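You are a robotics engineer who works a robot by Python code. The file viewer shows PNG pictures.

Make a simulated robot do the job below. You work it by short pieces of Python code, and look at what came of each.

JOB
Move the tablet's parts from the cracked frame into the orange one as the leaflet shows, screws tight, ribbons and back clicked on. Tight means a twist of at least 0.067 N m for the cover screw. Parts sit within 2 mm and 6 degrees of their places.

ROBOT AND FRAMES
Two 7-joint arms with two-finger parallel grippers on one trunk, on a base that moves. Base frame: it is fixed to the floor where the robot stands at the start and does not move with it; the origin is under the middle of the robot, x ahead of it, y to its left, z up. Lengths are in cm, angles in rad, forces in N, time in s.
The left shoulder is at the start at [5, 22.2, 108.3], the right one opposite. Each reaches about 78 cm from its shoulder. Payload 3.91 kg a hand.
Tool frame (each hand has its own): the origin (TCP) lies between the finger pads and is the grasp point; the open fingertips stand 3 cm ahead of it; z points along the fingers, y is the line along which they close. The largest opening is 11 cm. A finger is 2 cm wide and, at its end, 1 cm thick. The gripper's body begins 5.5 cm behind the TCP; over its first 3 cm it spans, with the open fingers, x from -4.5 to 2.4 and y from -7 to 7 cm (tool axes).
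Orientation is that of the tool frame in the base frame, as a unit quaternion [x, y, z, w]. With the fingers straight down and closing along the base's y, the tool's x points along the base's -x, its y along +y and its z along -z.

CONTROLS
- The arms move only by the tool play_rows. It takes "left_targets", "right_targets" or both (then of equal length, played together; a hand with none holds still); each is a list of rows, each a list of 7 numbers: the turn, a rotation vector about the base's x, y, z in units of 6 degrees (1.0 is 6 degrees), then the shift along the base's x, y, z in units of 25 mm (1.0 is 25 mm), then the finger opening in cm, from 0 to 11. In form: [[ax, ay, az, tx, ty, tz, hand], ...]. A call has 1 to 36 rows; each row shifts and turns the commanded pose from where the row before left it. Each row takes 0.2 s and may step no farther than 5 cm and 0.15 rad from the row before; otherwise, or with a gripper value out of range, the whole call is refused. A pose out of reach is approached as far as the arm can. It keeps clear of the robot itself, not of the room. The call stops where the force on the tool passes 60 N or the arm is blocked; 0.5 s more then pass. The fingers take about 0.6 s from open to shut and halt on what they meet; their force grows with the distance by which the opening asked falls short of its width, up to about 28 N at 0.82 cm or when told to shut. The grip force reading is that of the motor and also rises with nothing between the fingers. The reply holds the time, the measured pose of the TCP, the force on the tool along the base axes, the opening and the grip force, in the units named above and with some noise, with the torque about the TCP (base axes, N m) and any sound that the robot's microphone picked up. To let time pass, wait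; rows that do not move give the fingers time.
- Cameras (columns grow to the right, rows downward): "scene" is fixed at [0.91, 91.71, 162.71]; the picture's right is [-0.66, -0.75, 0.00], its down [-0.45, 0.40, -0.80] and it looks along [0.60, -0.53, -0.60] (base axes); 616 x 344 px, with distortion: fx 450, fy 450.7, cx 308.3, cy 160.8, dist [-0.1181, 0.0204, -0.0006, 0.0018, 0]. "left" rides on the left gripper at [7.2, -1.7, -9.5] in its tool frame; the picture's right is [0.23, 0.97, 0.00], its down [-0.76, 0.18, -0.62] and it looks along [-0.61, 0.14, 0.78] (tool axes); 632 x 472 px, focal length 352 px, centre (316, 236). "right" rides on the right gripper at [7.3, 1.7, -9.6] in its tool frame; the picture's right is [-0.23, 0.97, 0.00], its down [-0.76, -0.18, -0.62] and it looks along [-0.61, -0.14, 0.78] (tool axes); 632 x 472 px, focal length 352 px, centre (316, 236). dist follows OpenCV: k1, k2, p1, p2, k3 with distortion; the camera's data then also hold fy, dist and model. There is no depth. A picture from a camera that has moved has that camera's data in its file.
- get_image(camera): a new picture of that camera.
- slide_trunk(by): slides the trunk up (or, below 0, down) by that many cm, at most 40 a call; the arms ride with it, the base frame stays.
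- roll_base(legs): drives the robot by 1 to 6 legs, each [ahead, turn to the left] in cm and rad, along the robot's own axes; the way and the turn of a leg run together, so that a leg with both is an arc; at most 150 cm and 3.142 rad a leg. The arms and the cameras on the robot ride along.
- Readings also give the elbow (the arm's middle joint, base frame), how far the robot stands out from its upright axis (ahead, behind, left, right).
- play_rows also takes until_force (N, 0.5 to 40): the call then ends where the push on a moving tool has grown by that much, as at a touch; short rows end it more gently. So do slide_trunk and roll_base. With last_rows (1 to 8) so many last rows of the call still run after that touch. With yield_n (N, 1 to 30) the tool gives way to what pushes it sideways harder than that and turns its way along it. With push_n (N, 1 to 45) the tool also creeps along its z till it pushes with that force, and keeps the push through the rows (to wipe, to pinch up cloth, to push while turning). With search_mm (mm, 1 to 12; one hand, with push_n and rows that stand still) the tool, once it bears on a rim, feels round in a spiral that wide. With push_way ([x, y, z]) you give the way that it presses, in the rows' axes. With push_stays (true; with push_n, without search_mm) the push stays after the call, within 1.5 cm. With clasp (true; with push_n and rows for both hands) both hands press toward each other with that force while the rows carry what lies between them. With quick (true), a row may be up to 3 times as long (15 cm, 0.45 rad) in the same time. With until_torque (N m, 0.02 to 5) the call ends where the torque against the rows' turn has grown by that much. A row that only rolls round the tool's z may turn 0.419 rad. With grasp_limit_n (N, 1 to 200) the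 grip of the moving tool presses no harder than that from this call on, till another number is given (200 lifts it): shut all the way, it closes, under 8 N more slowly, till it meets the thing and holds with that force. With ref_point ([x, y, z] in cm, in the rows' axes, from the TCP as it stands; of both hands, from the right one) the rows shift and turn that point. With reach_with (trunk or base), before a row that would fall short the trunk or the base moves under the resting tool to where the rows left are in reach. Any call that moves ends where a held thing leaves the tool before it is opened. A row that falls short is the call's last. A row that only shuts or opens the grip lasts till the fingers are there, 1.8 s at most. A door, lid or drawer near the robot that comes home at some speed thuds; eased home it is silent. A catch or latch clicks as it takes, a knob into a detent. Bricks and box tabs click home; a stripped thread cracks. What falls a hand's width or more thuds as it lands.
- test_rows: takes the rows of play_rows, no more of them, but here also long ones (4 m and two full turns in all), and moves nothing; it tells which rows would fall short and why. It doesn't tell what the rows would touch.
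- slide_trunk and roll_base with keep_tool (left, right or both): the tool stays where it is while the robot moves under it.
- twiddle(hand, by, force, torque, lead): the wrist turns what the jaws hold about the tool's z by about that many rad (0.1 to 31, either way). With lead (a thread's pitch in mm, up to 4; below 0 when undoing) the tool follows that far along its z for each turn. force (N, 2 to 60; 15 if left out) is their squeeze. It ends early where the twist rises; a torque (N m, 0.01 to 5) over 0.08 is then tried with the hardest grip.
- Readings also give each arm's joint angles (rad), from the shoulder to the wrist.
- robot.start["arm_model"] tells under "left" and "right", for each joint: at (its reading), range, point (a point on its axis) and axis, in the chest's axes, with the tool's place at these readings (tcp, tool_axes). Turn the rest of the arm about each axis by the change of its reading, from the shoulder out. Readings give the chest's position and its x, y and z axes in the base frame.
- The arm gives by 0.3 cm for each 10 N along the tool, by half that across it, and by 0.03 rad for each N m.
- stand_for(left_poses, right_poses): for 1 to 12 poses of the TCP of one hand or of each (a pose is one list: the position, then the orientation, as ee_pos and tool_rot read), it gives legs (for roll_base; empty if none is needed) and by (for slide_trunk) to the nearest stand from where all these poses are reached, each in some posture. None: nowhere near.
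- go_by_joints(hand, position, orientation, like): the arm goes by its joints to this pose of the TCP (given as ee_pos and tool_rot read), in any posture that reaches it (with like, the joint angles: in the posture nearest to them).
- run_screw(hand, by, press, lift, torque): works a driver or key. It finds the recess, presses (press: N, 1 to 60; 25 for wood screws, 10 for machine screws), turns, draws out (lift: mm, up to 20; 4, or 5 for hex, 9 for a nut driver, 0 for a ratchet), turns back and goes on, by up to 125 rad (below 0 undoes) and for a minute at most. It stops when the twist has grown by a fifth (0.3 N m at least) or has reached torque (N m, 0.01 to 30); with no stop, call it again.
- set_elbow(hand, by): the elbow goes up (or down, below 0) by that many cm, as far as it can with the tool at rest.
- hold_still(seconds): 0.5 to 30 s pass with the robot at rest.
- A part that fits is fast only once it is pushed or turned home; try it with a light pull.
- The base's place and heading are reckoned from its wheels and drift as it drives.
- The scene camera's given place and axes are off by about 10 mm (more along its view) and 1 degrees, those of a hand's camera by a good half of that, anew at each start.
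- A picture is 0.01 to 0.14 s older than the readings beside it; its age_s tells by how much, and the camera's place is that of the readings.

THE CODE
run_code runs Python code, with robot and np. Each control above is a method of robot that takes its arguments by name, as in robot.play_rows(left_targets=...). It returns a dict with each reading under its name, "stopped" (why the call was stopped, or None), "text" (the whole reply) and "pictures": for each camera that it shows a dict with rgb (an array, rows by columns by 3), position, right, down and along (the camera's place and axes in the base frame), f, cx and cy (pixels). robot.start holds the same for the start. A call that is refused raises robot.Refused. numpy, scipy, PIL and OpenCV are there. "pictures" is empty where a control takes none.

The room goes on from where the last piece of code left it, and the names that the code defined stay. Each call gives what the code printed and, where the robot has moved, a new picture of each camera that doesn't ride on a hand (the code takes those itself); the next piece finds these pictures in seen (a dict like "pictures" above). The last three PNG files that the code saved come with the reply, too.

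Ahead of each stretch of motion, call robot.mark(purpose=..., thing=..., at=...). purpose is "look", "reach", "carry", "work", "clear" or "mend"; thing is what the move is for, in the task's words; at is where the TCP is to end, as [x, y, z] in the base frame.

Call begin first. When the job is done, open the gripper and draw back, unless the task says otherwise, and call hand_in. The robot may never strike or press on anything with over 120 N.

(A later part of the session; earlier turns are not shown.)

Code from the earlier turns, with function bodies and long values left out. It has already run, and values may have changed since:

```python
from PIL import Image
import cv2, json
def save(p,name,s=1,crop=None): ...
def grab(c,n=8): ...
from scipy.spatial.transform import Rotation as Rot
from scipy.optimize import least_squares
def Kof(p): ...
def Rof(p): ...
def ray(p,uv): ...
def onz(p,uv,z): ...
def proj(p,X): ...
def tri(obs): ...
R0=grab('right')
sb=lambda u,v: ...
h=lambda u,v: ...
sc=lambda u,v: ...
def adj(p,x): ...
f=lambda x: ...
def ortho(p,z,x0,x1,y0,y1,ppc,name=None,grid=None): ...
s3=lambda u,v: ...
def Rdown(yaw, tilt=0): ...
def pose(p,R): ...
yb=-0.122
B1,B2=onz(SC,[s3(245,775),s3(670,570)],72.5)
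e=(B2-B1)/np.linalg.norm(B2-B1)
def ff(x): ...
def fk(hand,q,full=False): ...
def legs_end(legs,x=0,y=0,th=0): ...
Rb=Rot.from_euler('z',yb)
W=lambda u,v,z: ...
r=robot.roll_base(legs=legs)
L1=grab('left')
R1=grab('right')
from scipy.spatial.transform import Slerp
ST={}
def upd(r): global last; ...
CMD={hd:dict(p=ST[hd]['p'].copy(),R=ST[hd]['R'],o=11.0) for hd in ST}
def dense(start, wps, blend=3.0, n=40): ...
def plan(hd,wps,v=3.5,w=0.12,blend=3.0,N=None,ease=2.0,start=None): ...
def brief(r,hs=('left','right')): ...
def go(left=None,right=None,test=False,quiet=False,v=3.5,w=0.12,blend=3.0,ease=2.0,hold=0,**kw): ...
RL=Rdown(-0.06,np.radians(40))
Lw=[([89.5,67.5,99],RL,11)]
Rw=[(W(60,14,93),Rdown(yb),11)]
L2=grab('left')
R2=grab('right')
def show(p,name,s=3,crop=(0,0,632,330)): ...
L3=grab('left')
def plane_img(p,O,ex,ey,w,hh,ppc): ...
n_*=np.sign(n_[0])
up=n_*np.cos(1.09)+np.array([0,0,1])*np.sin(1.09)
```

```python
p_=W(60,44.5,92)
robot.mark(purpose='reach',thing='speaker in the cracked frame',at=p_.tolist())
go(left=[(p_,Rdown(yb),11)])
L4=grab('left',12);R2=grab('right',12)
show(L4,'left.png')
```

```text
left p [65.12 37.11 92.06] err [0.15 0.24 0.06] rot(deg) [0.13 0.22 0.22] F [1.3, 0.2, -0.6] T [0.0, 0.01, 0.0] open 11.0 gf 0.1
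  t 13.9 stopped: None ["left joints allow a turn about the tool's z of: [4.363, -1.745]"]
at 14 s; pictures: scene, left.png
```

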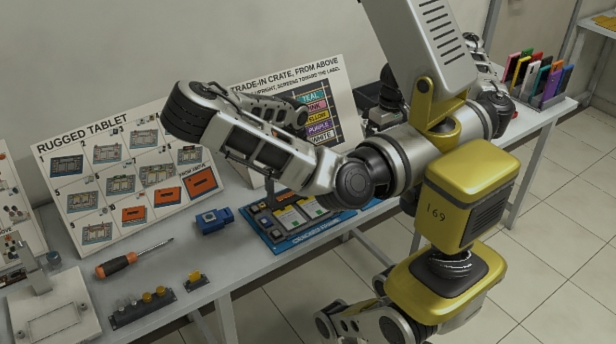

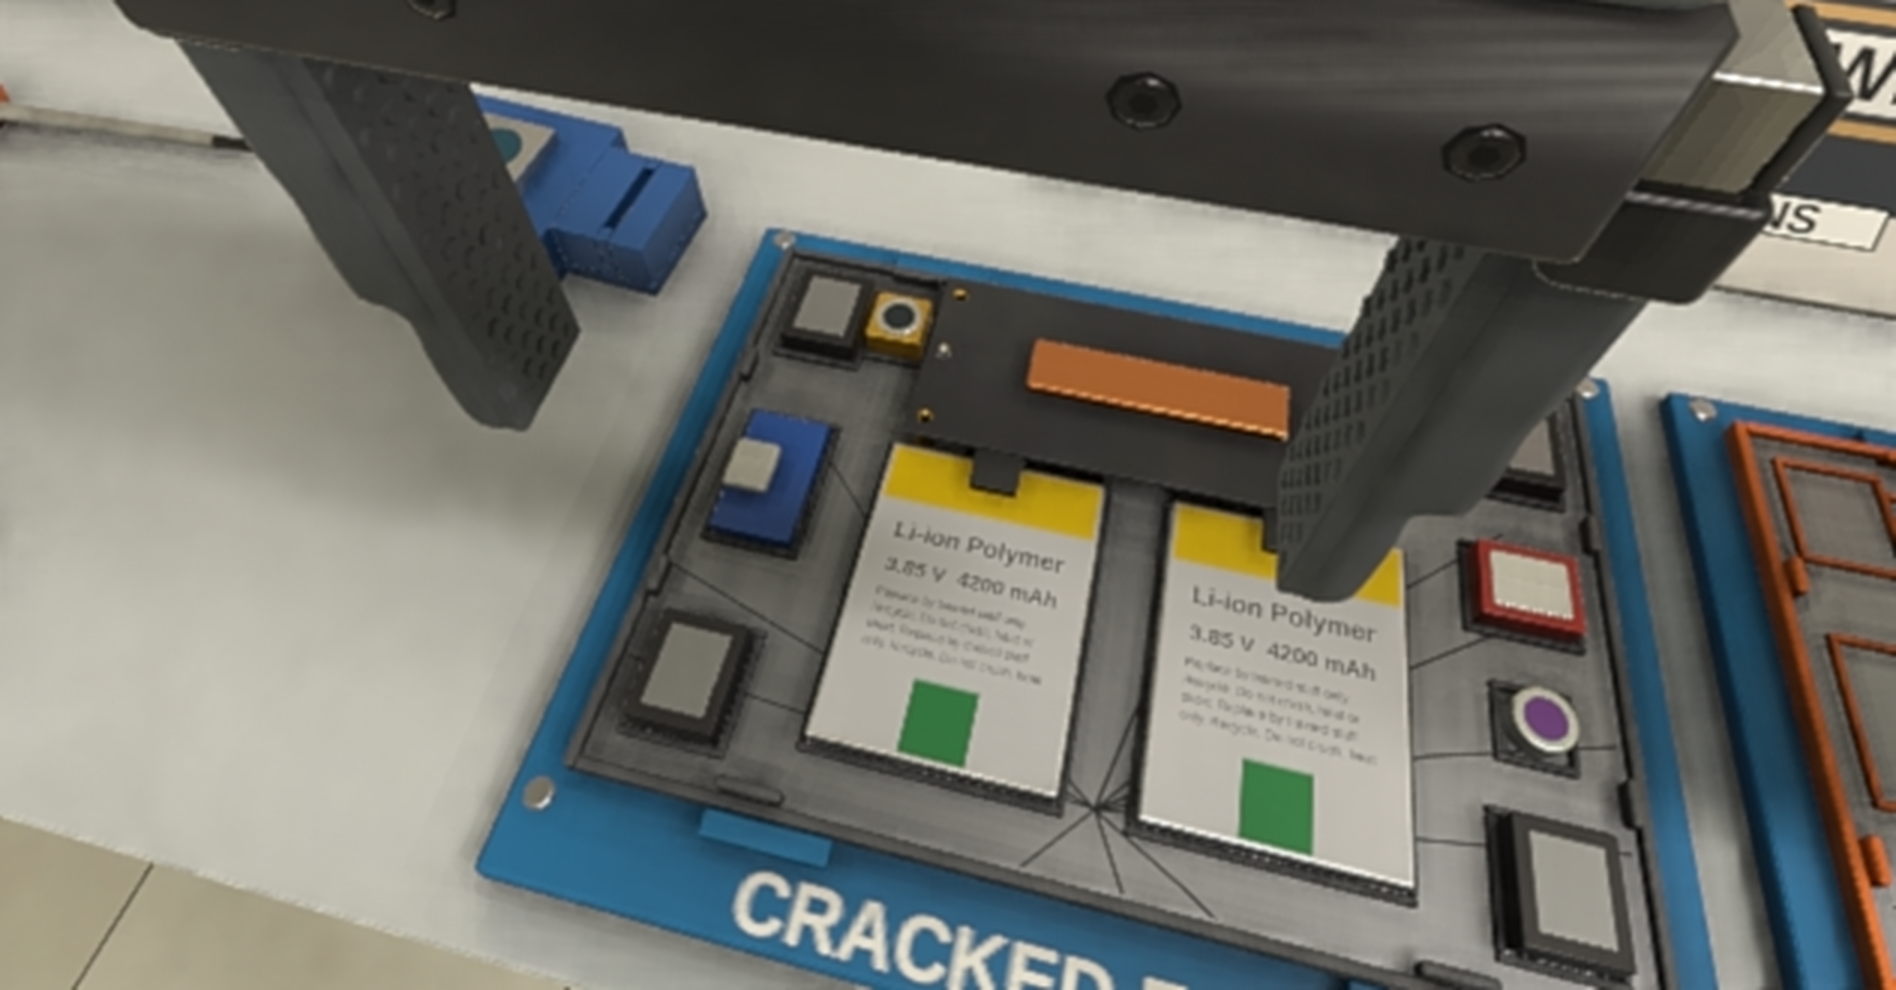

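```python
ps=[robot.get_image(camera='left')['pictures']['left'] for i in range(10)]
print(np.array([np.r_[p['position'],p['along']*57.3] for p in ps]))
# nominal mounts from start data
def camT(p): return np.array([p['right'],p['down'],p['along']]).T
for hd,p in (('left',L4),('right',R2)):
    Rt=ST[hd]['R'].as_matrix()
    print(hd,Rt.T@(p['position']-ST[hd]['p']),(Rt.T@camT(p)).T.round(4).tolist(),CMD[hd]['p'],ST[hd]['p'])
def orthoB(p,z,u0,u1,v0,v1,ppc,name=None,grid=None):
    im=plane_img(p,W(u1,v1,z),W(0,-1,0),W(-1,0,0),v1-v0,u1-u0,ppc)
    if grid:
        for x in np.arange(np.ceil(u0/grid)*grid,u1,grid):
            r=min(int(round((u1-x)*ppc)),im.shape[0]-1);im[r,::6]=(0,255,255);cv2.putText(im,'%g'%round(x,2),(2,r-2),0,.5,(0,255,255),1)
        for y in np.arange(np.ceil(v0/grid)*grid,v1,grid):
            c=min(int(round((v1-y)*ppc)),im.shape[1]-1);im[::6,c]=(0,255,255);cv2.putText(im,'%g'%round(y,2),(c+2,14),0,.5,(0,255,255),1)
    if name: Image.fromarray(im).save(name)
    return im
orthoB(L4,73.8,55,79,25,58,50,'a.png',2);orthoB(R2,73.5,55,79,-8,30,45,'b.png',2);
```

```text
[[ 57.78  35.99 101.59  35.44   3.98 -44.85]
 [ 57.78  35.99 101.59  35.44   3.98 -44.85]
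 [ 57.78  35.99 101.59  35.44   3.98 -44.85]
 [ 57.78  35.99 101.59  35.44   3.98 -44.85]
 [ 57.78  35.99 101.59  35.44   3.98 -44.85]
 [ 57.78  35.99 101.59  35.44   3.98 -44.85]
 [ 57.78  35.99 101.59  35.44   3.98 -44.85]
 [ 57.78  35.99 101.59  35.44   3.98 -44.85]
 [ 57.78  35.99 101.59  35.44   3.98 -44.85]
 [ 57.78  35.99 101.59  35.44   3.98 -44.85]]
left [ 7.2  -1.96 -9.5 ] [[0.2283, 0.9736, 0.003], [-0.7594, 0.18, -0.6251], [-0.6092, 0.1405, 0.7805]] [64.97 36.87 92.  ] [65.12 37.11 92.06]
right [ 7.26  1.88 -9.69] [[-0.227, 0.9739, -0.0008], [-0.7621, -0.1782, -0.6224], [-0.6063, -0.1407, 0.7826]] [61.26  6.59 93.  ] [61.17  6.65 92.83]
at 14 s; pictures: a.png, b.png
```

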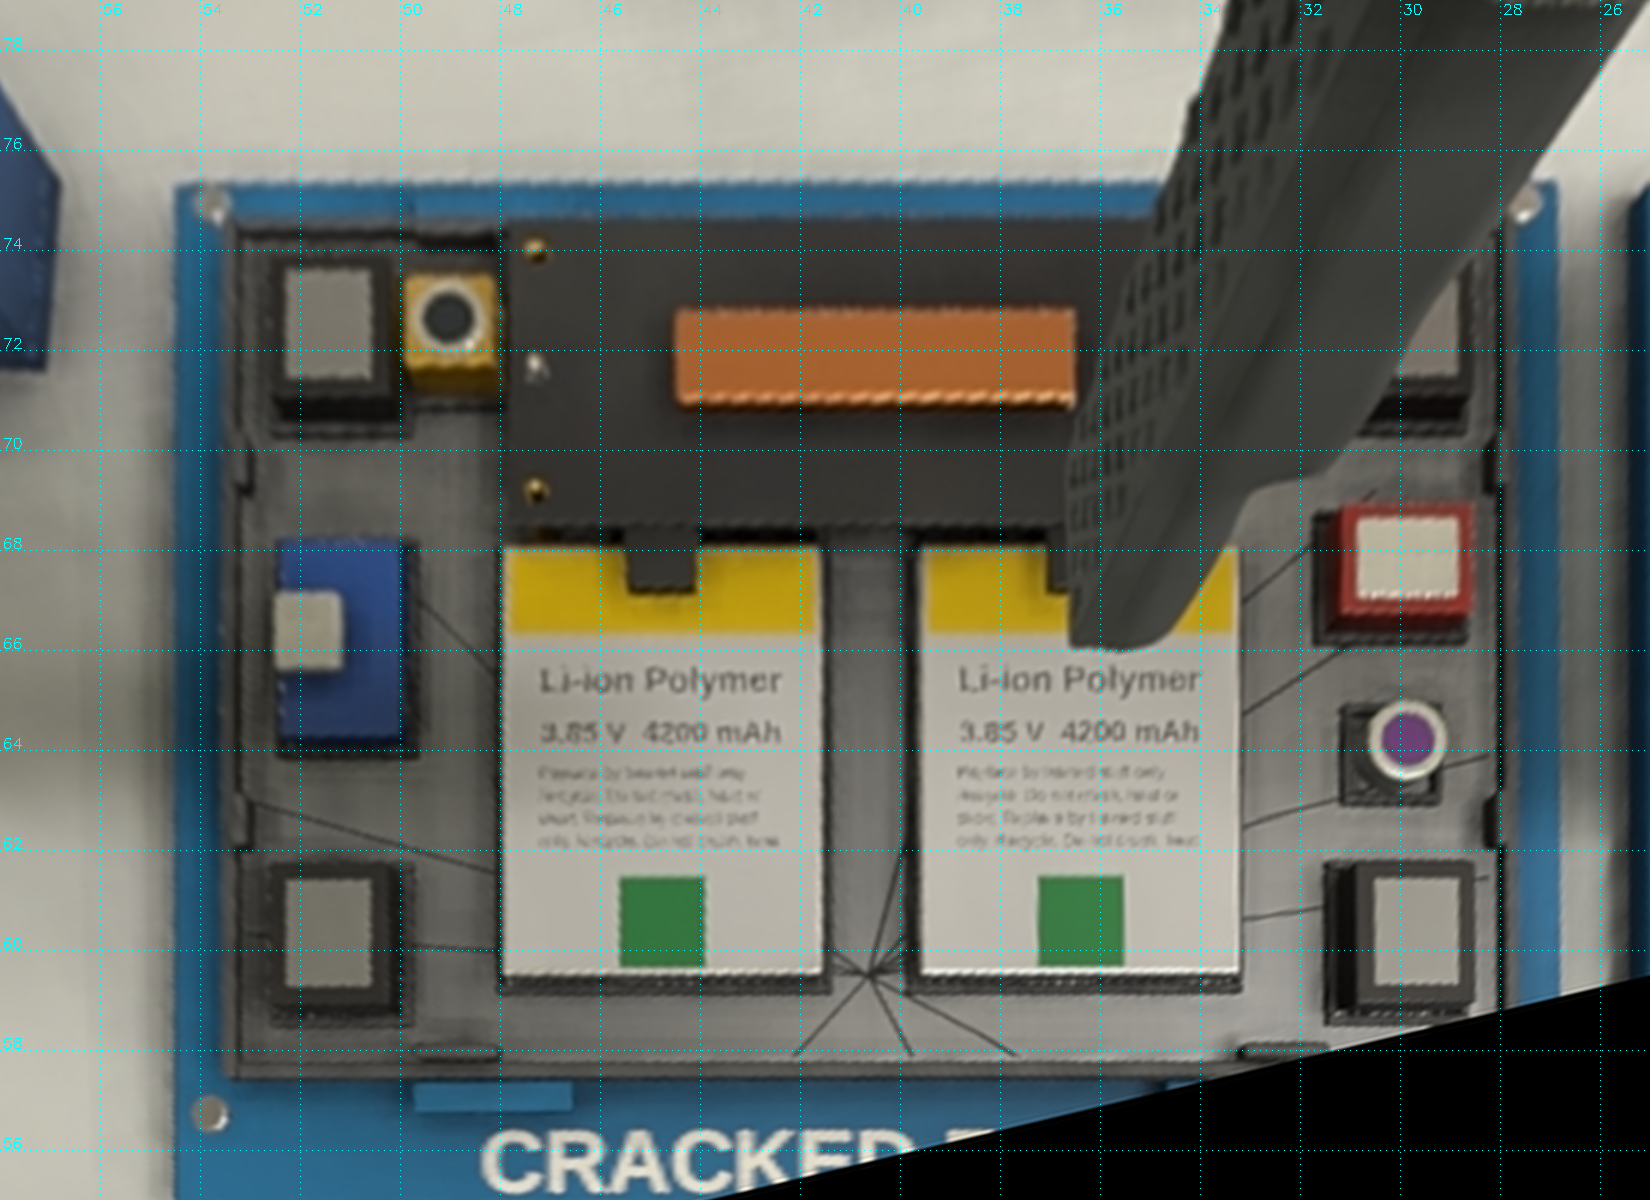

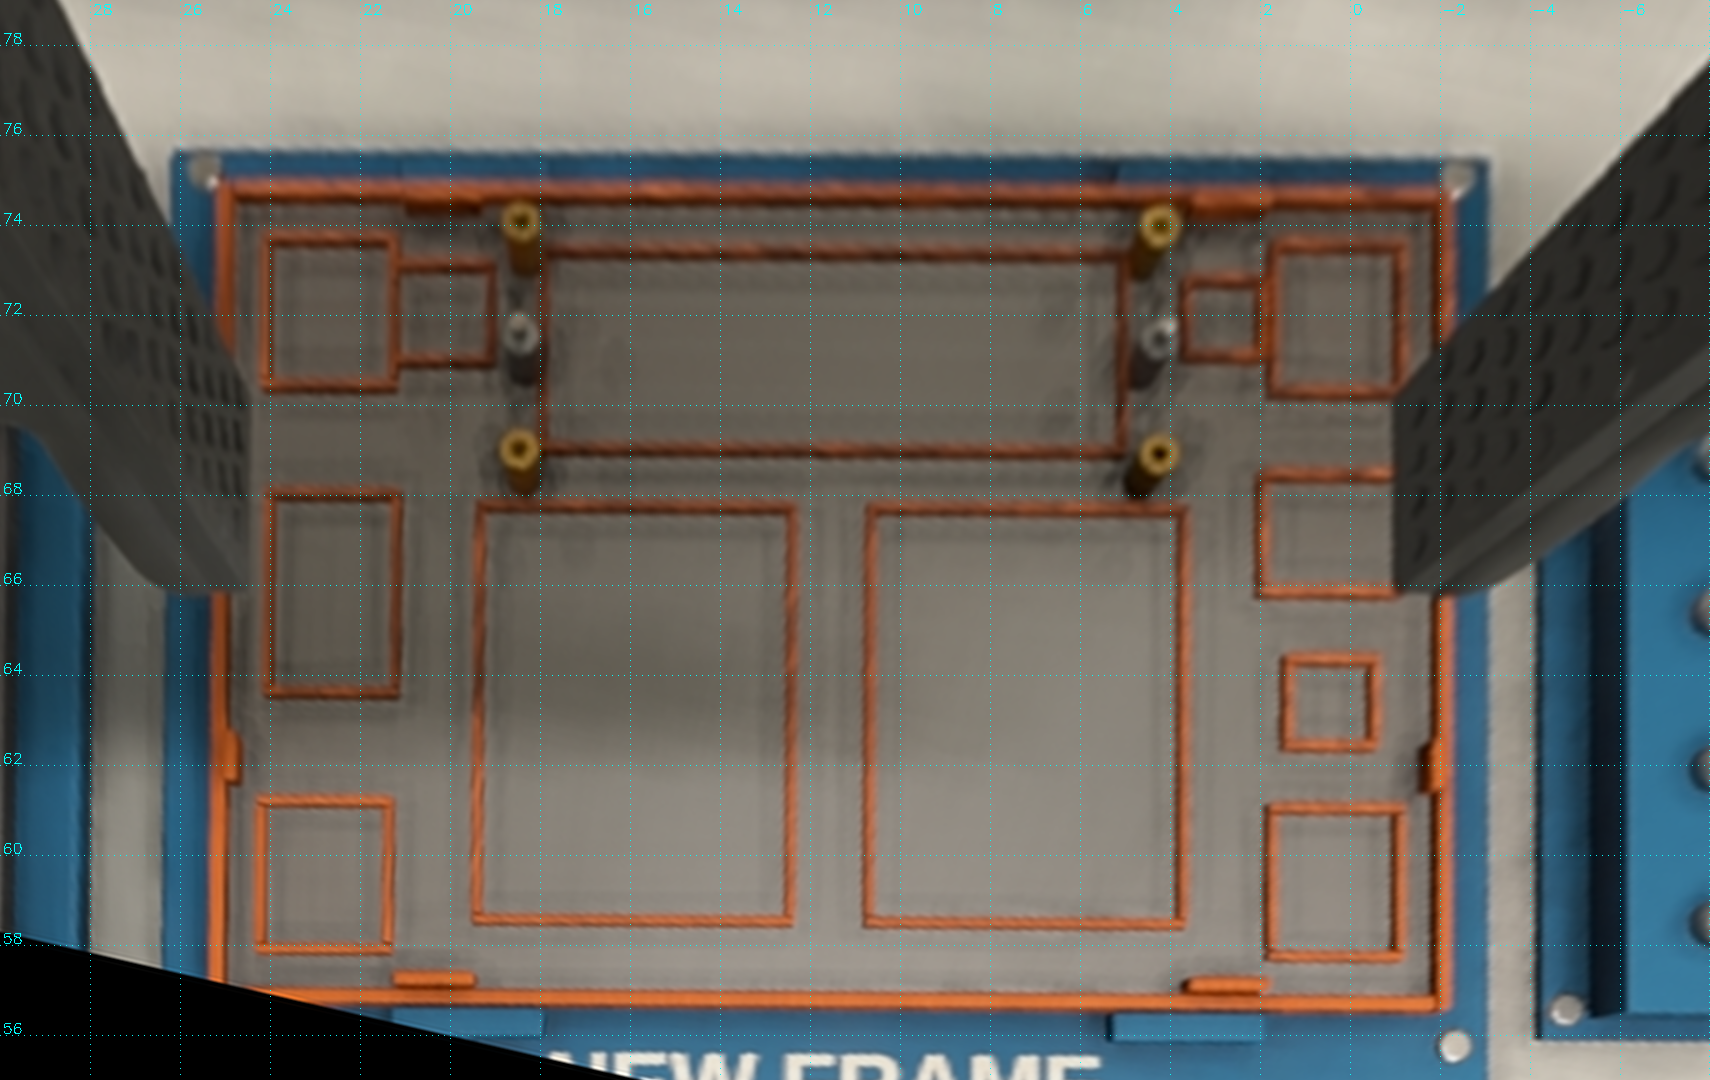

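```python
V={'L1':L1,'R1':R1,'L2':L2,'R2':R2,'L3':L3,'L4':L4}
for k in V: V[k]['hand']='left' if k[0]=='L' else 'right'
a=orthoB(L1,74.2,62,80,14,58,40,None,2);b=orthoB(R1,74.2,58,80,-10,56,28,None,2)
Image.fromarray(a).save('a.png');Image.fromarray(b).save('b.png')
a=orthoB(L4,74.2,54,78,16,34,40,None,2);b=orthoB(R2,74.2,54,78,24,38,40,None,2);c=orthoB(R2,74.2,54,78,-14,0,40,None,2)
Image.fromarray(np.hstack([a,b,c])).save('c.png')
```

```text
at 14 s; pictures: a.png, b.png, c.png
```

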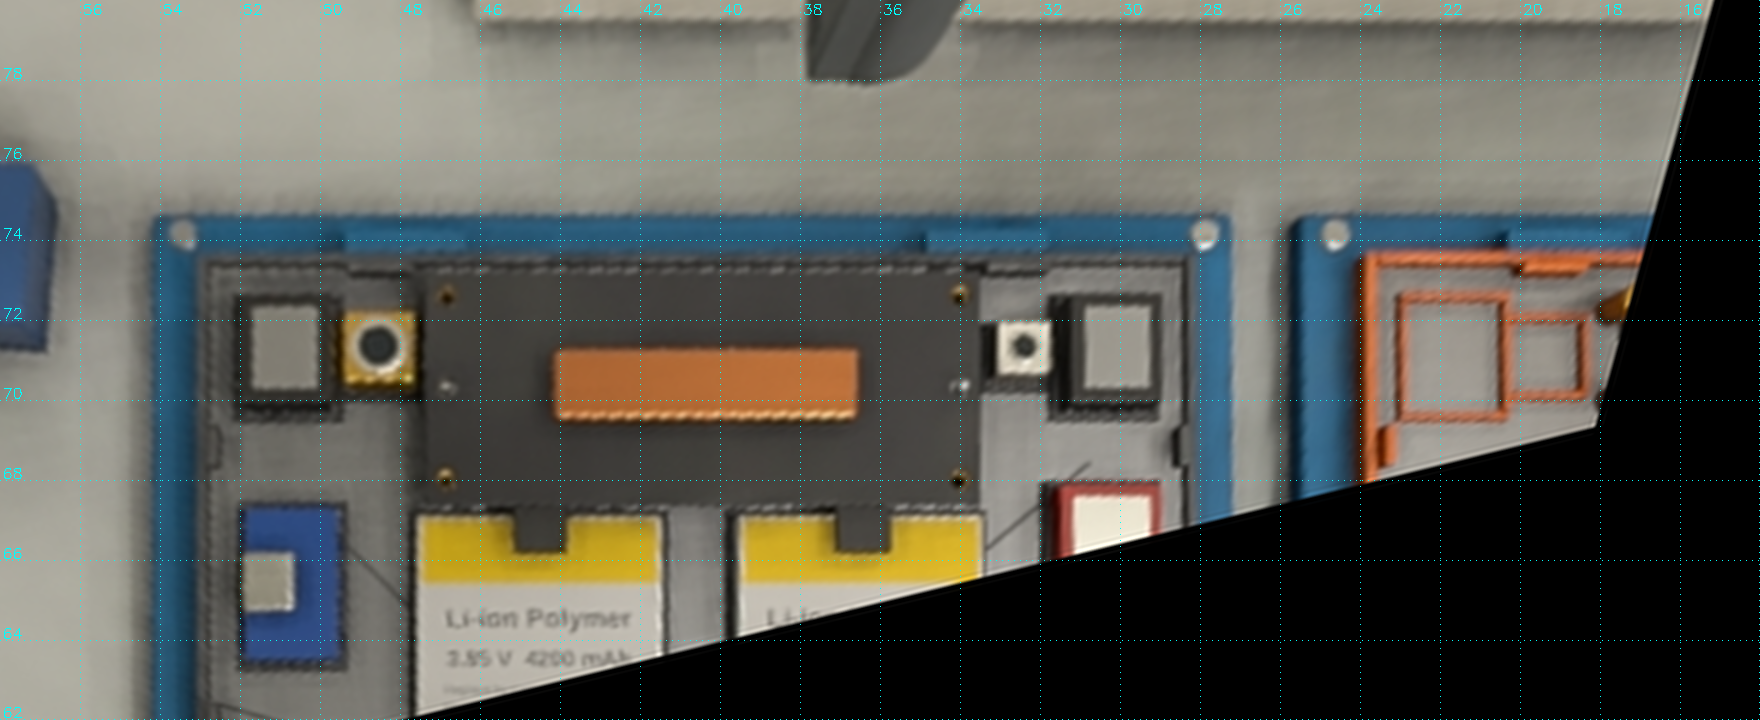

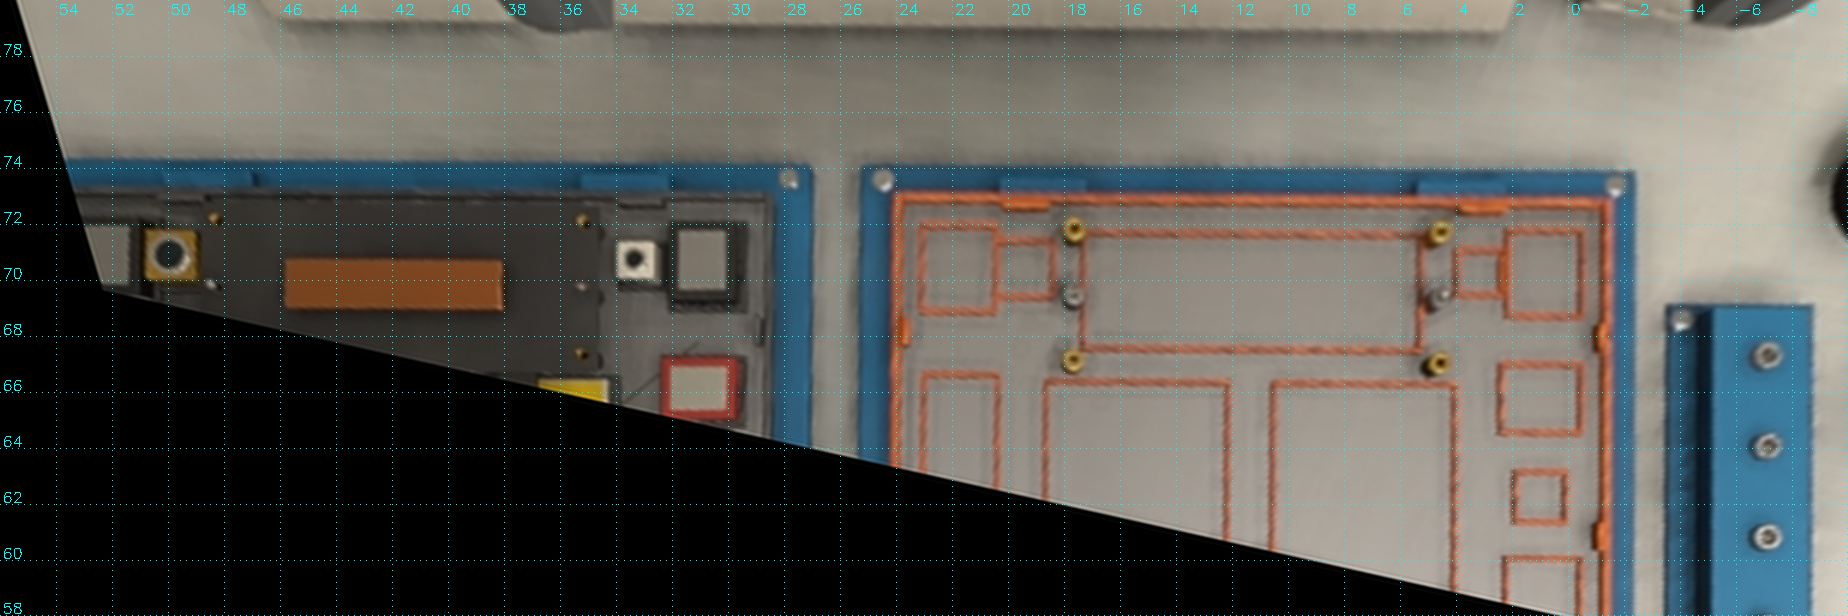

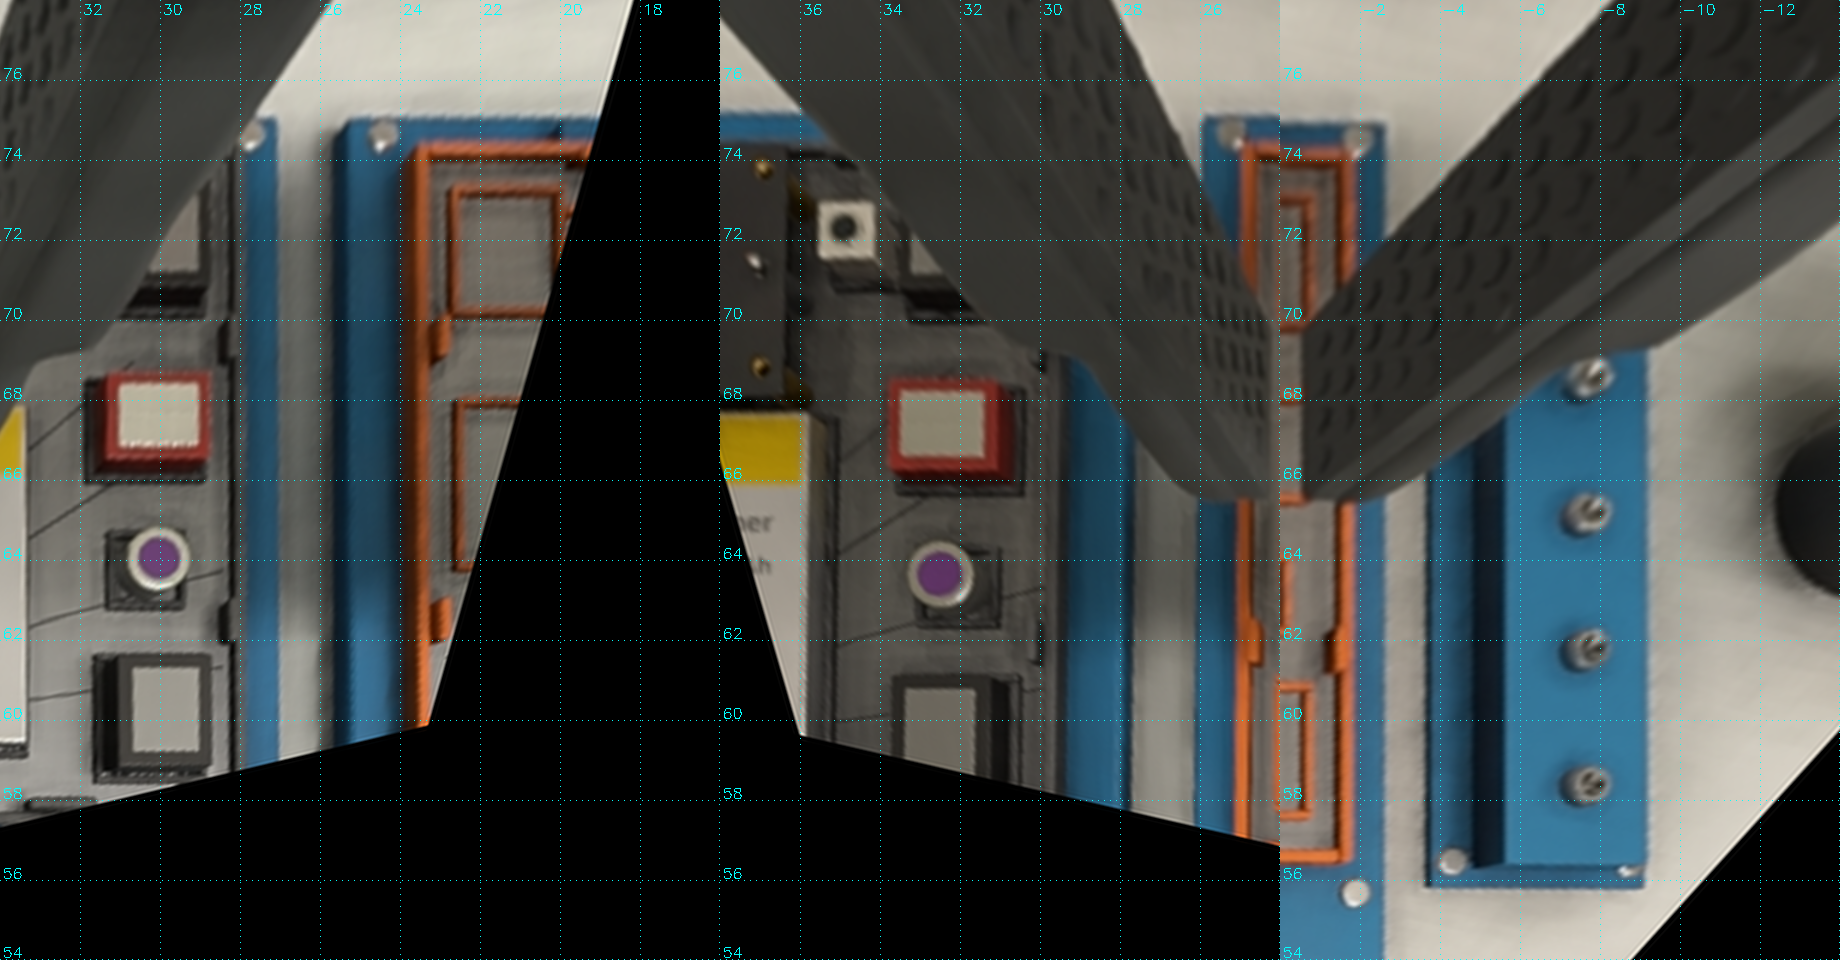

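```python
Wi=lambda X:Rb.inv().apply(X)
OBS={k:{} for k in V}
def pk(view,z,u1,v1,ppc,d,c0=0):
    for n,(c,r_) in d.items():
        OBS[view][n]=proj(V[view],W(u1-r_/ppc,v1-(c-c0)/ppc,z))[0]
pk('L1',74.2,80,58,40,dict(cFL=(183,235),cFR=(1205,235),nFL=(1336,235),hFL=(447,296),hNL=(446,479),hFR=(960,294),hNR=(959,480),gold=(379,346),white=(1025,346),sFL=(285,347),sFR=(1118,347),blue=(269,581),barFL=(555,350),barFR=(857,349),liL=(540,618),pFLc=(1452,357)))
pk('R1',74.2,80,56,28,dict(cFR=(788,179),nFL=(882,181),nFR=(1615,184),hFL=(213,217),hFR=(582,222),hNR=(582,354),gold=(170,255),white=(635,259),sFR=(702,260),red=(699,390),barFL=(285,258),barFR=(502,261),pFLc=(959,269),
   postFL=(1074,231),postNL=(1073,361),postFR=(1440,234),postNR=(1439,364),sc1=(1768,355),sc2=(1768,446),sc3=(1768,537),pMot=(1539,497),pFRc=(1544,274),pWh=(1480,274),pGo=(1026,270)))
pk('L4',73.8,79,58,50,dict(cFL=(211,203),cNL=(209,1114),hFL=(535,251),hNL=(535,490),gold=(448,318),sFL=(329,324),sNL=(329,932),sNR=(1416,931),red=(1408,557),mot=(1408,739),blue=(308,631),barFL=(677,311),barFR=(1075,309),liL=(661,681)))
pk('L4',74.2,78,34,40,dict(nFL=(383,135),pFLc=(506,254)))
pk('R2',73.5,79,30,45,dict(nFL=(205,169),nFR=(1459,177),nNR=(1454,1046),postFL=(520,220),postNL=(519,448),postFR=(1160,226),postNR=(1159,454),pMot=(1331,703),pFLc=(330,312),pFRc=(1338,318),pWh=(1223,318),pGo=(444,313)))
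pk('R2',74.2,78,38,40,dict(hFR=(764,168),hNR=(760,367),white=(844,228),red=(942,424),mot=(939,574)),720)
pk('R2',74.2,78,0,40,dict(sc1=(1592,376),sc2=(1590,512),sc3=(1589,648),sc4=(1588,785)),1280)
HE={'left':np.zeros(6),'right':np.zeros(6)}  # camera-frame correction: rotvec, translation
def cor(p,x=None,dv=None):
    x=HE[p['hand']] if x is None else x
    C=camT(p);U,_,Vt=np.linalg.svd(C);C=U@Vt
    q=dict(p);pos=p['position']+C@x[3:6];C=C@Rot.from_rotvec(x[:3]).as_matrix()
    if dv is not None: pos=pos+dv[3:];C=Rot.from_rotvec(dv[:3]).as_matrix()@C
    q['position']=pos;q['right'],q['down'],q['along']=C.T;return q
PT={}
def BA(views=None,sv=(0.001,0.03),sp=0.3,verbose=True):
    global PT,DV
    views=views or [k for k in V if OBS.get(k)]
    names=sorted({n for k in views for n in OBS[k] if sum(n in OBS[j] for j in views)>=2})
    X0=np.array([tri([(cor(V[k]),OBS[k][n]) for k in views if n in OBS[k]])[0] for n in names])
    idx={k:[i for i,n in enumerate(names) if n in OBS[k]] for k in views}
    uvs={k:np.array([OBS[k][names[i]] for i in idx[k]]).reshape(-1,2) for k in views}
    nv=len(views)
    def f(x):
        he={'left':x[:6],'right':x[6:12]};dv=x[12:12+6*nv].reshape(-1,6);X=x[12+6*nv:].reshape(-1,3)
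        res=[((proj(cor(V[k],he[V[k]['hand']],dv[j]),X[idx[k]])-uvs[k])/sp).ravel() for j,k in enumerate(views)]
        return np.r_[np.concatenate(res),x[0:3]/.008,x[3:6]/.4,x[6:9]/.008,x[9:12]/.4,(dv[:,:3]/sv[0]).ravel(),(dv[:,3:]/sv[1]).ravel()]
    s=least_squares(f,np.r_[HE['left'],HE['right'],np.zeros(6*nv),X0.ravel()],loss='soft_l1',x_scale='jac')
    x=s.x;HE['left']=x[:6];HE['right']=x[6:12];DV=dict(zip(views,x[12:12+6*nv].reshape(-1,6)))
    PT=dict(zip(names,x[12+6*nv:].reshape(-1,3)))
    cov=np.linalg.inv(s.jac.T@s.jac);sd=np.sqrt(np.diag(cov))
    if verbose:
        for j,hd in enumerate(HE): print(hd,np.degrees(HE[hd][:3]),HE[hd][3:],'sd',np.degrees(sd[6*j:6*j+3]),sd[6*j+3:6*j+6])
        for k in views:
            e_=proj(cor(V[k],None,DV[k]),np.array([PT[names[i]] for i in idx[k]]))-uvs[k]
            print(k,len(e_),'rms px',np.sqrt((e_**2).mean()).round(2),'dv',np.degrees(DV[k][:3]),DV[k][3:],[(names[i],d.round(1).tolist()) for i,d in zip(idx[k],e_) if abs(d).max()>0.8])
BA()
for n in PT: print(n,Wi(PT[n]))
```

```text
left [ 0.09 -0.42  0.28] [-0.19  0.04 -1.07] sd [0.23 0.43 0.22] [0.37 0.31 0.77]
right [ 0.15  0.19 -0.07] [ 0.31 -0.12  0.53] sd [0.23 0.35 0.24] [0.4  0.31 0.75]
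L1 16 rms px 0.12 dv [-0.02 -0.   -0.03] [ 0.   -0.01 -0.  ] []
R1 24 rms px 0.21 dv [0.01 0.01 0.03] [-0.01  0.01  0.  ] []
R2 19 rms px 0.11 dv [-0.01 -0.01 -0.03] [ 0.01 -0.01 -0.  ] []
L4 13 rms px 0.14 dv [0.02 0.01 0.02] [-0.01  0.01  0.  ] []
barFL [69.7  43.73 78.14]
barFR [69.65 36.76 78.17]
blue [64.55 50.48 77.31]
cFL [73.14 52.6  76.22]
cFR [72.89 27.86 76.37]
gold [69.97 47.83 77.6 ]
hFL [71.08 46.25 77.78]
hFR [71.02 34.27 77.75]
hNL [66.82 46.29 77.73]
hNR [66.72 34.31 77.78]
liL [63.63 44.1  77.27]
mot [62.41 30.65 77.46]
nFL [72.86 24.7  76.36]
nFR [72.85  0.01 76.19]
pFLc [69.77 22.12 76.77]
pFRc [69.67  2.69 76.79]
pGo [69.74 19.91 76.82]
pMot [62.28  2.77 76.73]
pWh [69.66  4.88 76.8 ]
postFL [70.74 18.36 77.88]
postFR [70.69  6.52 77.81]
postNL [66.54 18.37 77.86]
postNR [66.5   6.52 77.77]
red [65.68 30.61 77.43]
sFL [70.05 50.04 77.36]
sFR [69.85 30.47 77.52]
sc1 [66.94 -4.52 77.14]
sc2 [63.95 -4.49 77.16]
sc3 [60.96 -4.47 77.19]
white [69.87 32.67 77.54]
at 14 s; pictures: none, as the robot has not moved
```

```python
# nominal mounts (tool frame)
def mount(t,al):
    al=np.array(al,float);al/=np.linalg.norm(al);rt=np.array([al[1],-al[0],0]);rt/=np.linalg.norm(rt);dn=np.cross(al,rt)
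    return np.array(t,float),np.array([rt,dn,al]).T
MT={'left':mount([7.25,-1.69,-9.55],[-0.6067,0.1414,0.7823]),'right':mount([7.25,1.69,-9.55],[-0.6067,-0.1414,0.7823])}
print(MT['left'][1].T)
def toolpose(p):
    t,C=MT[p['hand']];Cw=camT(p);U,_,Vt=np.linalg.svd(Cw);R=U@Vt@C.T
    return p['position']-R@t,Rot.from_matrix(R)
def toolcam(hd,x=None):
    t,C=MT[hd];p=dict(position=t,right=C[:,0],down=C[:,1],along=C[:,2],f=352.1,cx=316.,cy=236.,hand=hd)
    return cor(p,x)
for k in V: print(k,toolpose(V[k])[0],np.degrees((toolpose(V[k])[1]*Rdown(0).inv()).as_rotvec()))
def zoom(p,c,w,s,pts=None,lines=None,grid=True,gam=1):
    x0,y0=int(c[0]-w[0]/2),int(c[1]-w[1]/2)
    M=np.array([[1/s,0,x0],[0,1/s,y0]],float)
    im=cv2.warpAffine(p['rgb'],M,(int(w[0]*s),int(w[1]*s)),flags=cv2.INTER_CUBIC|cv2.WARP_INVERSE_MAP)
    if gam!=1: im=(255*(im/255.)**gam).astype(np.uint8)
    if grid:
        for x in range(int(np.ceil(x0/10)*10),x0+int(w[0]),10):
            cv2.line(im,((x-x0)*s,0),((x-x0)*s,8),(0,255,255));cv2.putText(im,str(x),((x-x0)*s+2,20),0,.4,(0,255,255))
        for y in range(int(np.ceil(y0/10)*10),y0+int(w[1]),10):
            cv2.line(im,(0,(y-y0)*s),(8,(y-y0)*s),(0,255,255));cv2.putText(im,str(y),(10,(y-y0)*s+4),0,.4,(0,255,255))
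    T=lambda q:(int(round((q[0]-x0)*s)),int(round((q[1]-y0)*s)))
    for q in (pts if pts is not None else []): cv2.circle(im,T(q),3,(255,0,0),-1)
    for l in (lines or []):
        for a,b in zip(l[:-1],l[1:]): cv2.line(im,T(a),T(b),(0,255,0),1,cv2.LINE_AA)
    return im
def fing(hd,sg,o=11,x=None):
    c=toolcam(hd,x);y=sg*o/2
    return [proj(c,[[1,y,-2],[1,y,3],[-1,y,3],[-1,y,-2]]),proj(c,[[1,y,3],[1,y+sg,3],[1,y+sg,0]])]
ims=[]
for hd,p in (('left',L2),('right',R0)):
    ims.append(np.hstack([zoom(p,proj(toolcam(hd),[0,sg*5.5,1])[0],(130,130),7,lines=fing(hd,sg,11,np.zeros(6)),gam=.6) for sg in (-1,1)]))
Image.fromarray(ims[0]).save('a.png');Image.fromarray(ims[1]).save('b.png')
```

```text
[[ 0.23  0.97  0.  ]
 [-0.76  0.18 -0.62]
 [-0.61  0.14  0.78]]
L1 [ 71.56  39.92 104.79] [-0.02 -0.12 -6.32]
R1 [ 68.08  11.13 108.66] [ 0.1  -0.05 -6.46]
L2 [89.6  67.46 99.11] [ -1.21 -39.99  -3.37]
R2 [61.18  6.85 92.97] [ 0.05  0.02 -6.88]
L3 [82.05 55.97 97.1 ] [ -1.85 -33.09  -6.86]
L4 [65.17 36.82 92.03] [-0.02  0.04 -6.69]
at 14 s; pictures: a.png, b.png
```

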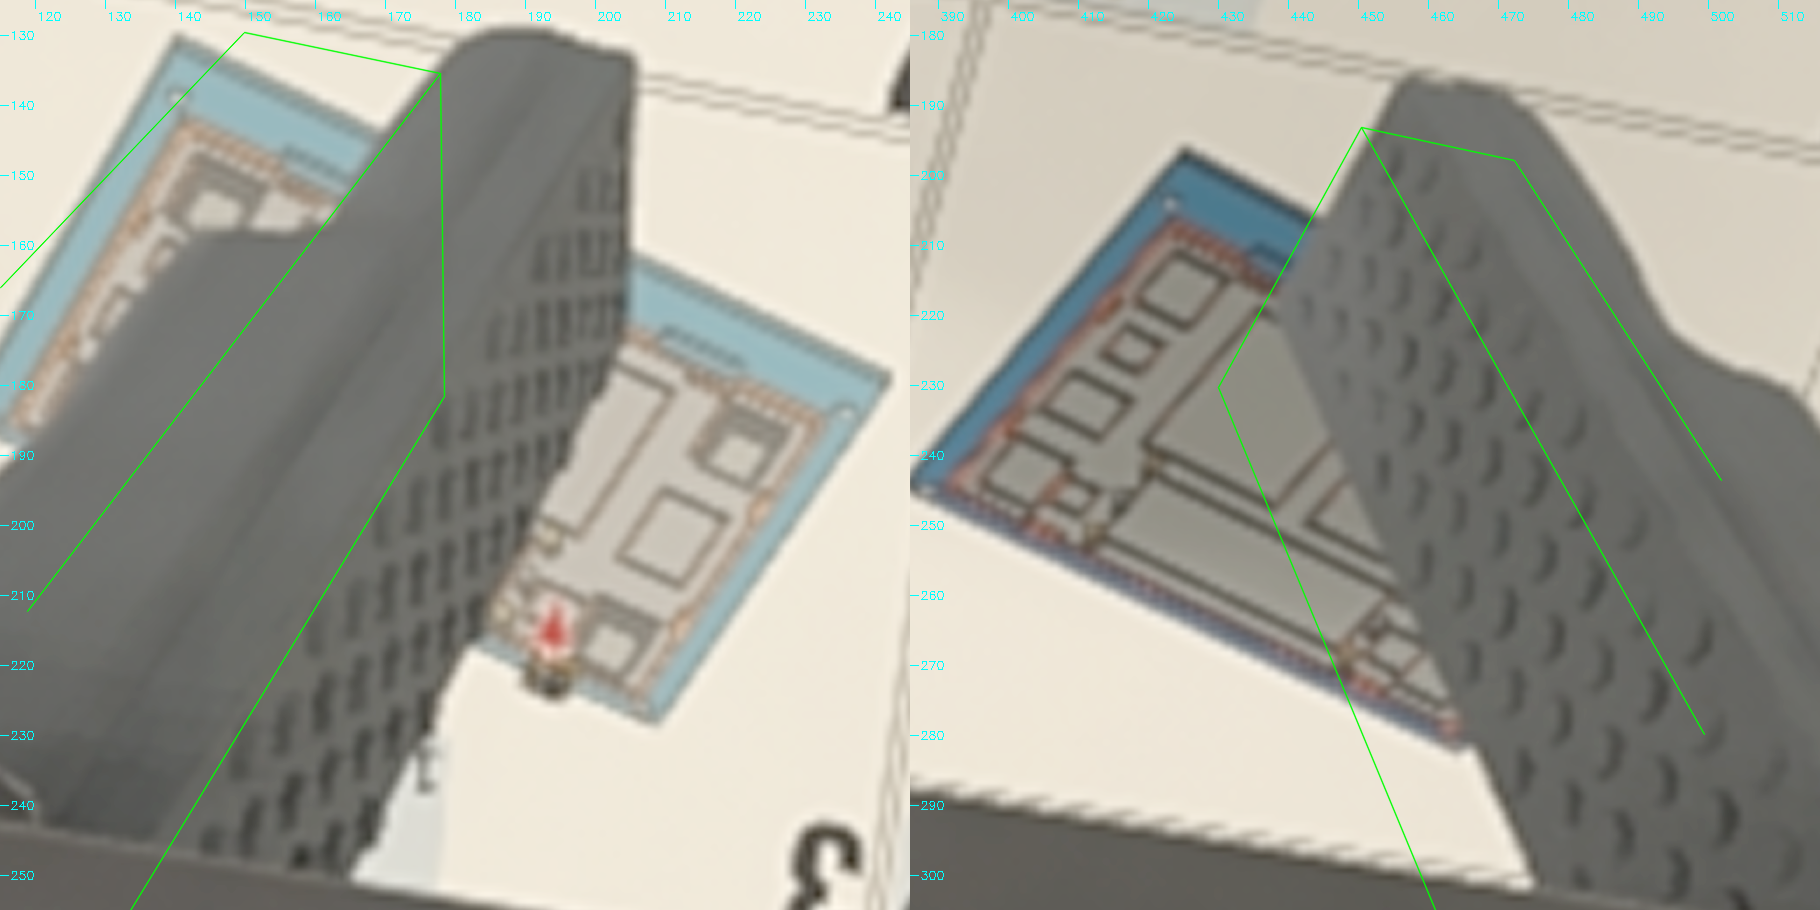

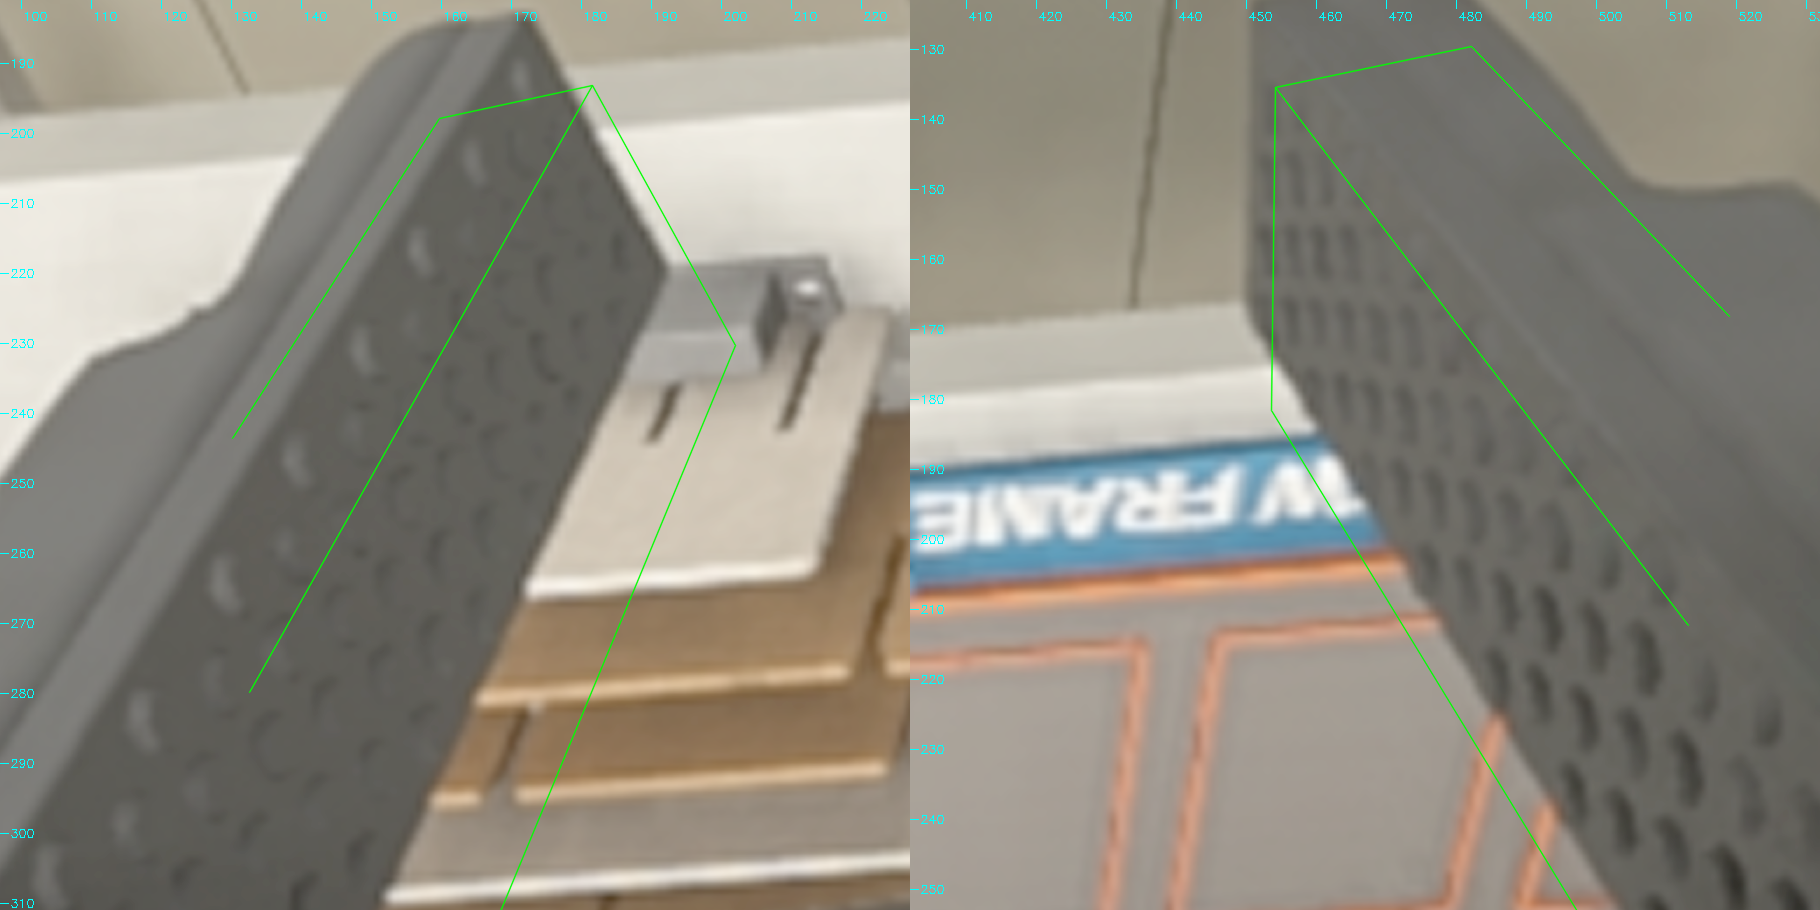

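```python
Image.fromarray(np.hstack([zoom(R0,(460,140),(70,70),10,gam=.6),zoom(R0,(180,200),(70,70),10,gam=.6)])).save('a.png')
# robot mask for each hand camera (open fingers), from polygon
def mask_open(hd):
    m=np.ones((472,632),np.uint8)
    if hd=='left': poly=[(0,290),(30,250),(60,222),(85,222),(135,150),(160,150),(178,122),(212,126),(212,178),(178,245),(468,295),(430,220),(452,178),(474,180),(500,217),(520,226),(580,305),(632,310),(632,472),(0,472)]
    else: poly=[(0,335),(35,320),(105,222),(125,215),(150,178),(178,176),(200,220),(156,318),(500,258),(444,168),(444,115),(480,112),(508,142),(535,142),(625,232),(632,232),(632,472),(0,472)]
    cv2.fillPoly(m,[np.array(poly)],0);m[:3]=0;m[:,:3]=0;m[:,-3:]=0;return m
MO={hd:mask_open(hd) for hd in MT}
def rect(p,O,ex,ey,w,hh,ppc,mask=None):
    a=np.arange(int(w*ppc))/ppc;b=np.arange(int(hh*ppc))/ppc
    A,B=np.meshgrid(a,b);X=O+A[...,None]*ex+B[...,None]*ey
    uv=proj(p,X.reshape(-1,3)).reshape(A.shape+(2,)).astype(np.float32)
    im=cv2.remap(p['rgb'].astype(np.float32),uv[...,0],uv[...,1],cv2.INTER_CUBIC)
    m=cv2.remap(mask if mask is not None else np.ones(p['rgb'].shape[:2],np.uint8),uv[...,0],uv[...,1],cv2.INTER_NEAREST)
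    return im,m
def subpix(r_):
    _,mx,_,(i,j)=cv2.minMaxLoc(r_)
    if i in(0,r_.shape[1]-1) or j in(0,r_.shape[0]-1): return None,mx
    dx=.5*(r_[j,i-1]-r_[j,i+1])/(r_[j,i-1]-2*r_[j,i]+r_[j,i+1]);dy=.5*(r_[j-1,i]-r_[j+1,i])/(r_[j-1,i]-2*r_[j,i]+r_[j+1,i])
    return np.array([i+dx,j+dy]),mx
O=B1+32*up-2*e;ppc=15
RI={k:rect(V[k],O,e,-up,48,35,ppc,MO['left']) for k in ['L1','L2','L3']}
G={k:cv2.GaussianBlur(RI[k][0],(0,0),1.0) for k in RI}
cnt=0
for ref,oth in (('L3',['L2','L1']),('L2',[])):
    if not oth: continue
    g=G[ref].mean(2).astype(np.float32)
    cs=cv2.goodFeaturesToTrack(g,70,0.05,35,mask=cv2.erode(RI[ref][1],np.ones((45,45),np.uint8)),blockSize=15).reshape(-1,2).astype(int)
    for (cx_,cy_) in cs:
        hw=20;sr=40
        if min(cx_,cy_)<hw+1 or cy_>32*ppc-hw or cx_>g.shape[1]-hw-1: continue
        T=G[ref][cy_-hw:cy_+hw+1,cx_-hw:cx_+hw+1];got={}
        for k in oth:
            x0,y0=max(0,cx_-hw-sr),max(0,cy_-hw-sr);Sx=G[k][y0:cy_+hw+sr+1,x0:cx_+hw+sr+1]
            q,mx=subpix(cv2.matchTemplate(Sx,T,cv2.TM_CCOEFF_NORMED))
            if q is None or mx<.9: continue
            q=q+[x0+hw,y0+hw];i,j=int(q[0]),int(q[1])
            if RI[k][1][j-hw:j+hw,i-hw:i+hw].min()==0: continue
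            got[k]=q
        if got:
            got[ref]=np.array([cx_,cy_]);cnt+=1
            for k,q in got.items(): OBS[k]['lf%d'%cnt]=proj(V[k],O+q[0]/ppc*e-q[1]/ppc*up)[0]
print(cnt,{k:len(OBS[k]) for k in OBS})
BA()
```

```text
27 {'L1': 25, 'R1': 24, 'L2': 18, 'R2': 21, 'L3': 27, 'L4': 16}
left [-0.02 -0.44  0.39] [-0.11  0.05 -1.55] sd [0.2  0.19 0.15] [0.33 0.25 0.15]
right [0.14 0.16 0.03] [ 0.28 -0.13  0.04] sd [0.2  0.24 0.16] [0.35 0.28 0.19]
L1 25 rms px 0.1 dv [-0.02 -0.   -0.04] [ 0.   -0.01  0.  ] []
R1 24 rms px 0.2 dv [0.01 0.01 0.03] [-0.01  0.01  0.  ] []
L2 18 rms px 0.04 dv [ 0.02  0.02 -0.  ] [-0.01  0.01 -0.01] []
R2 19 rms px 0.11 dv [-0.01 -0.01 -0.02] [ 0.01 -0.01 -0.01] []
L3 27 rms px 0.04 dv [-0.02 -0.02 -0.  ] [ 0.01 -0.01  0.01] []
L4 13 rms px 0.14 dv [0.03 0.   0.03] [-0.    0.01  0.  ] []
at 14 s; pictures: a.png
```

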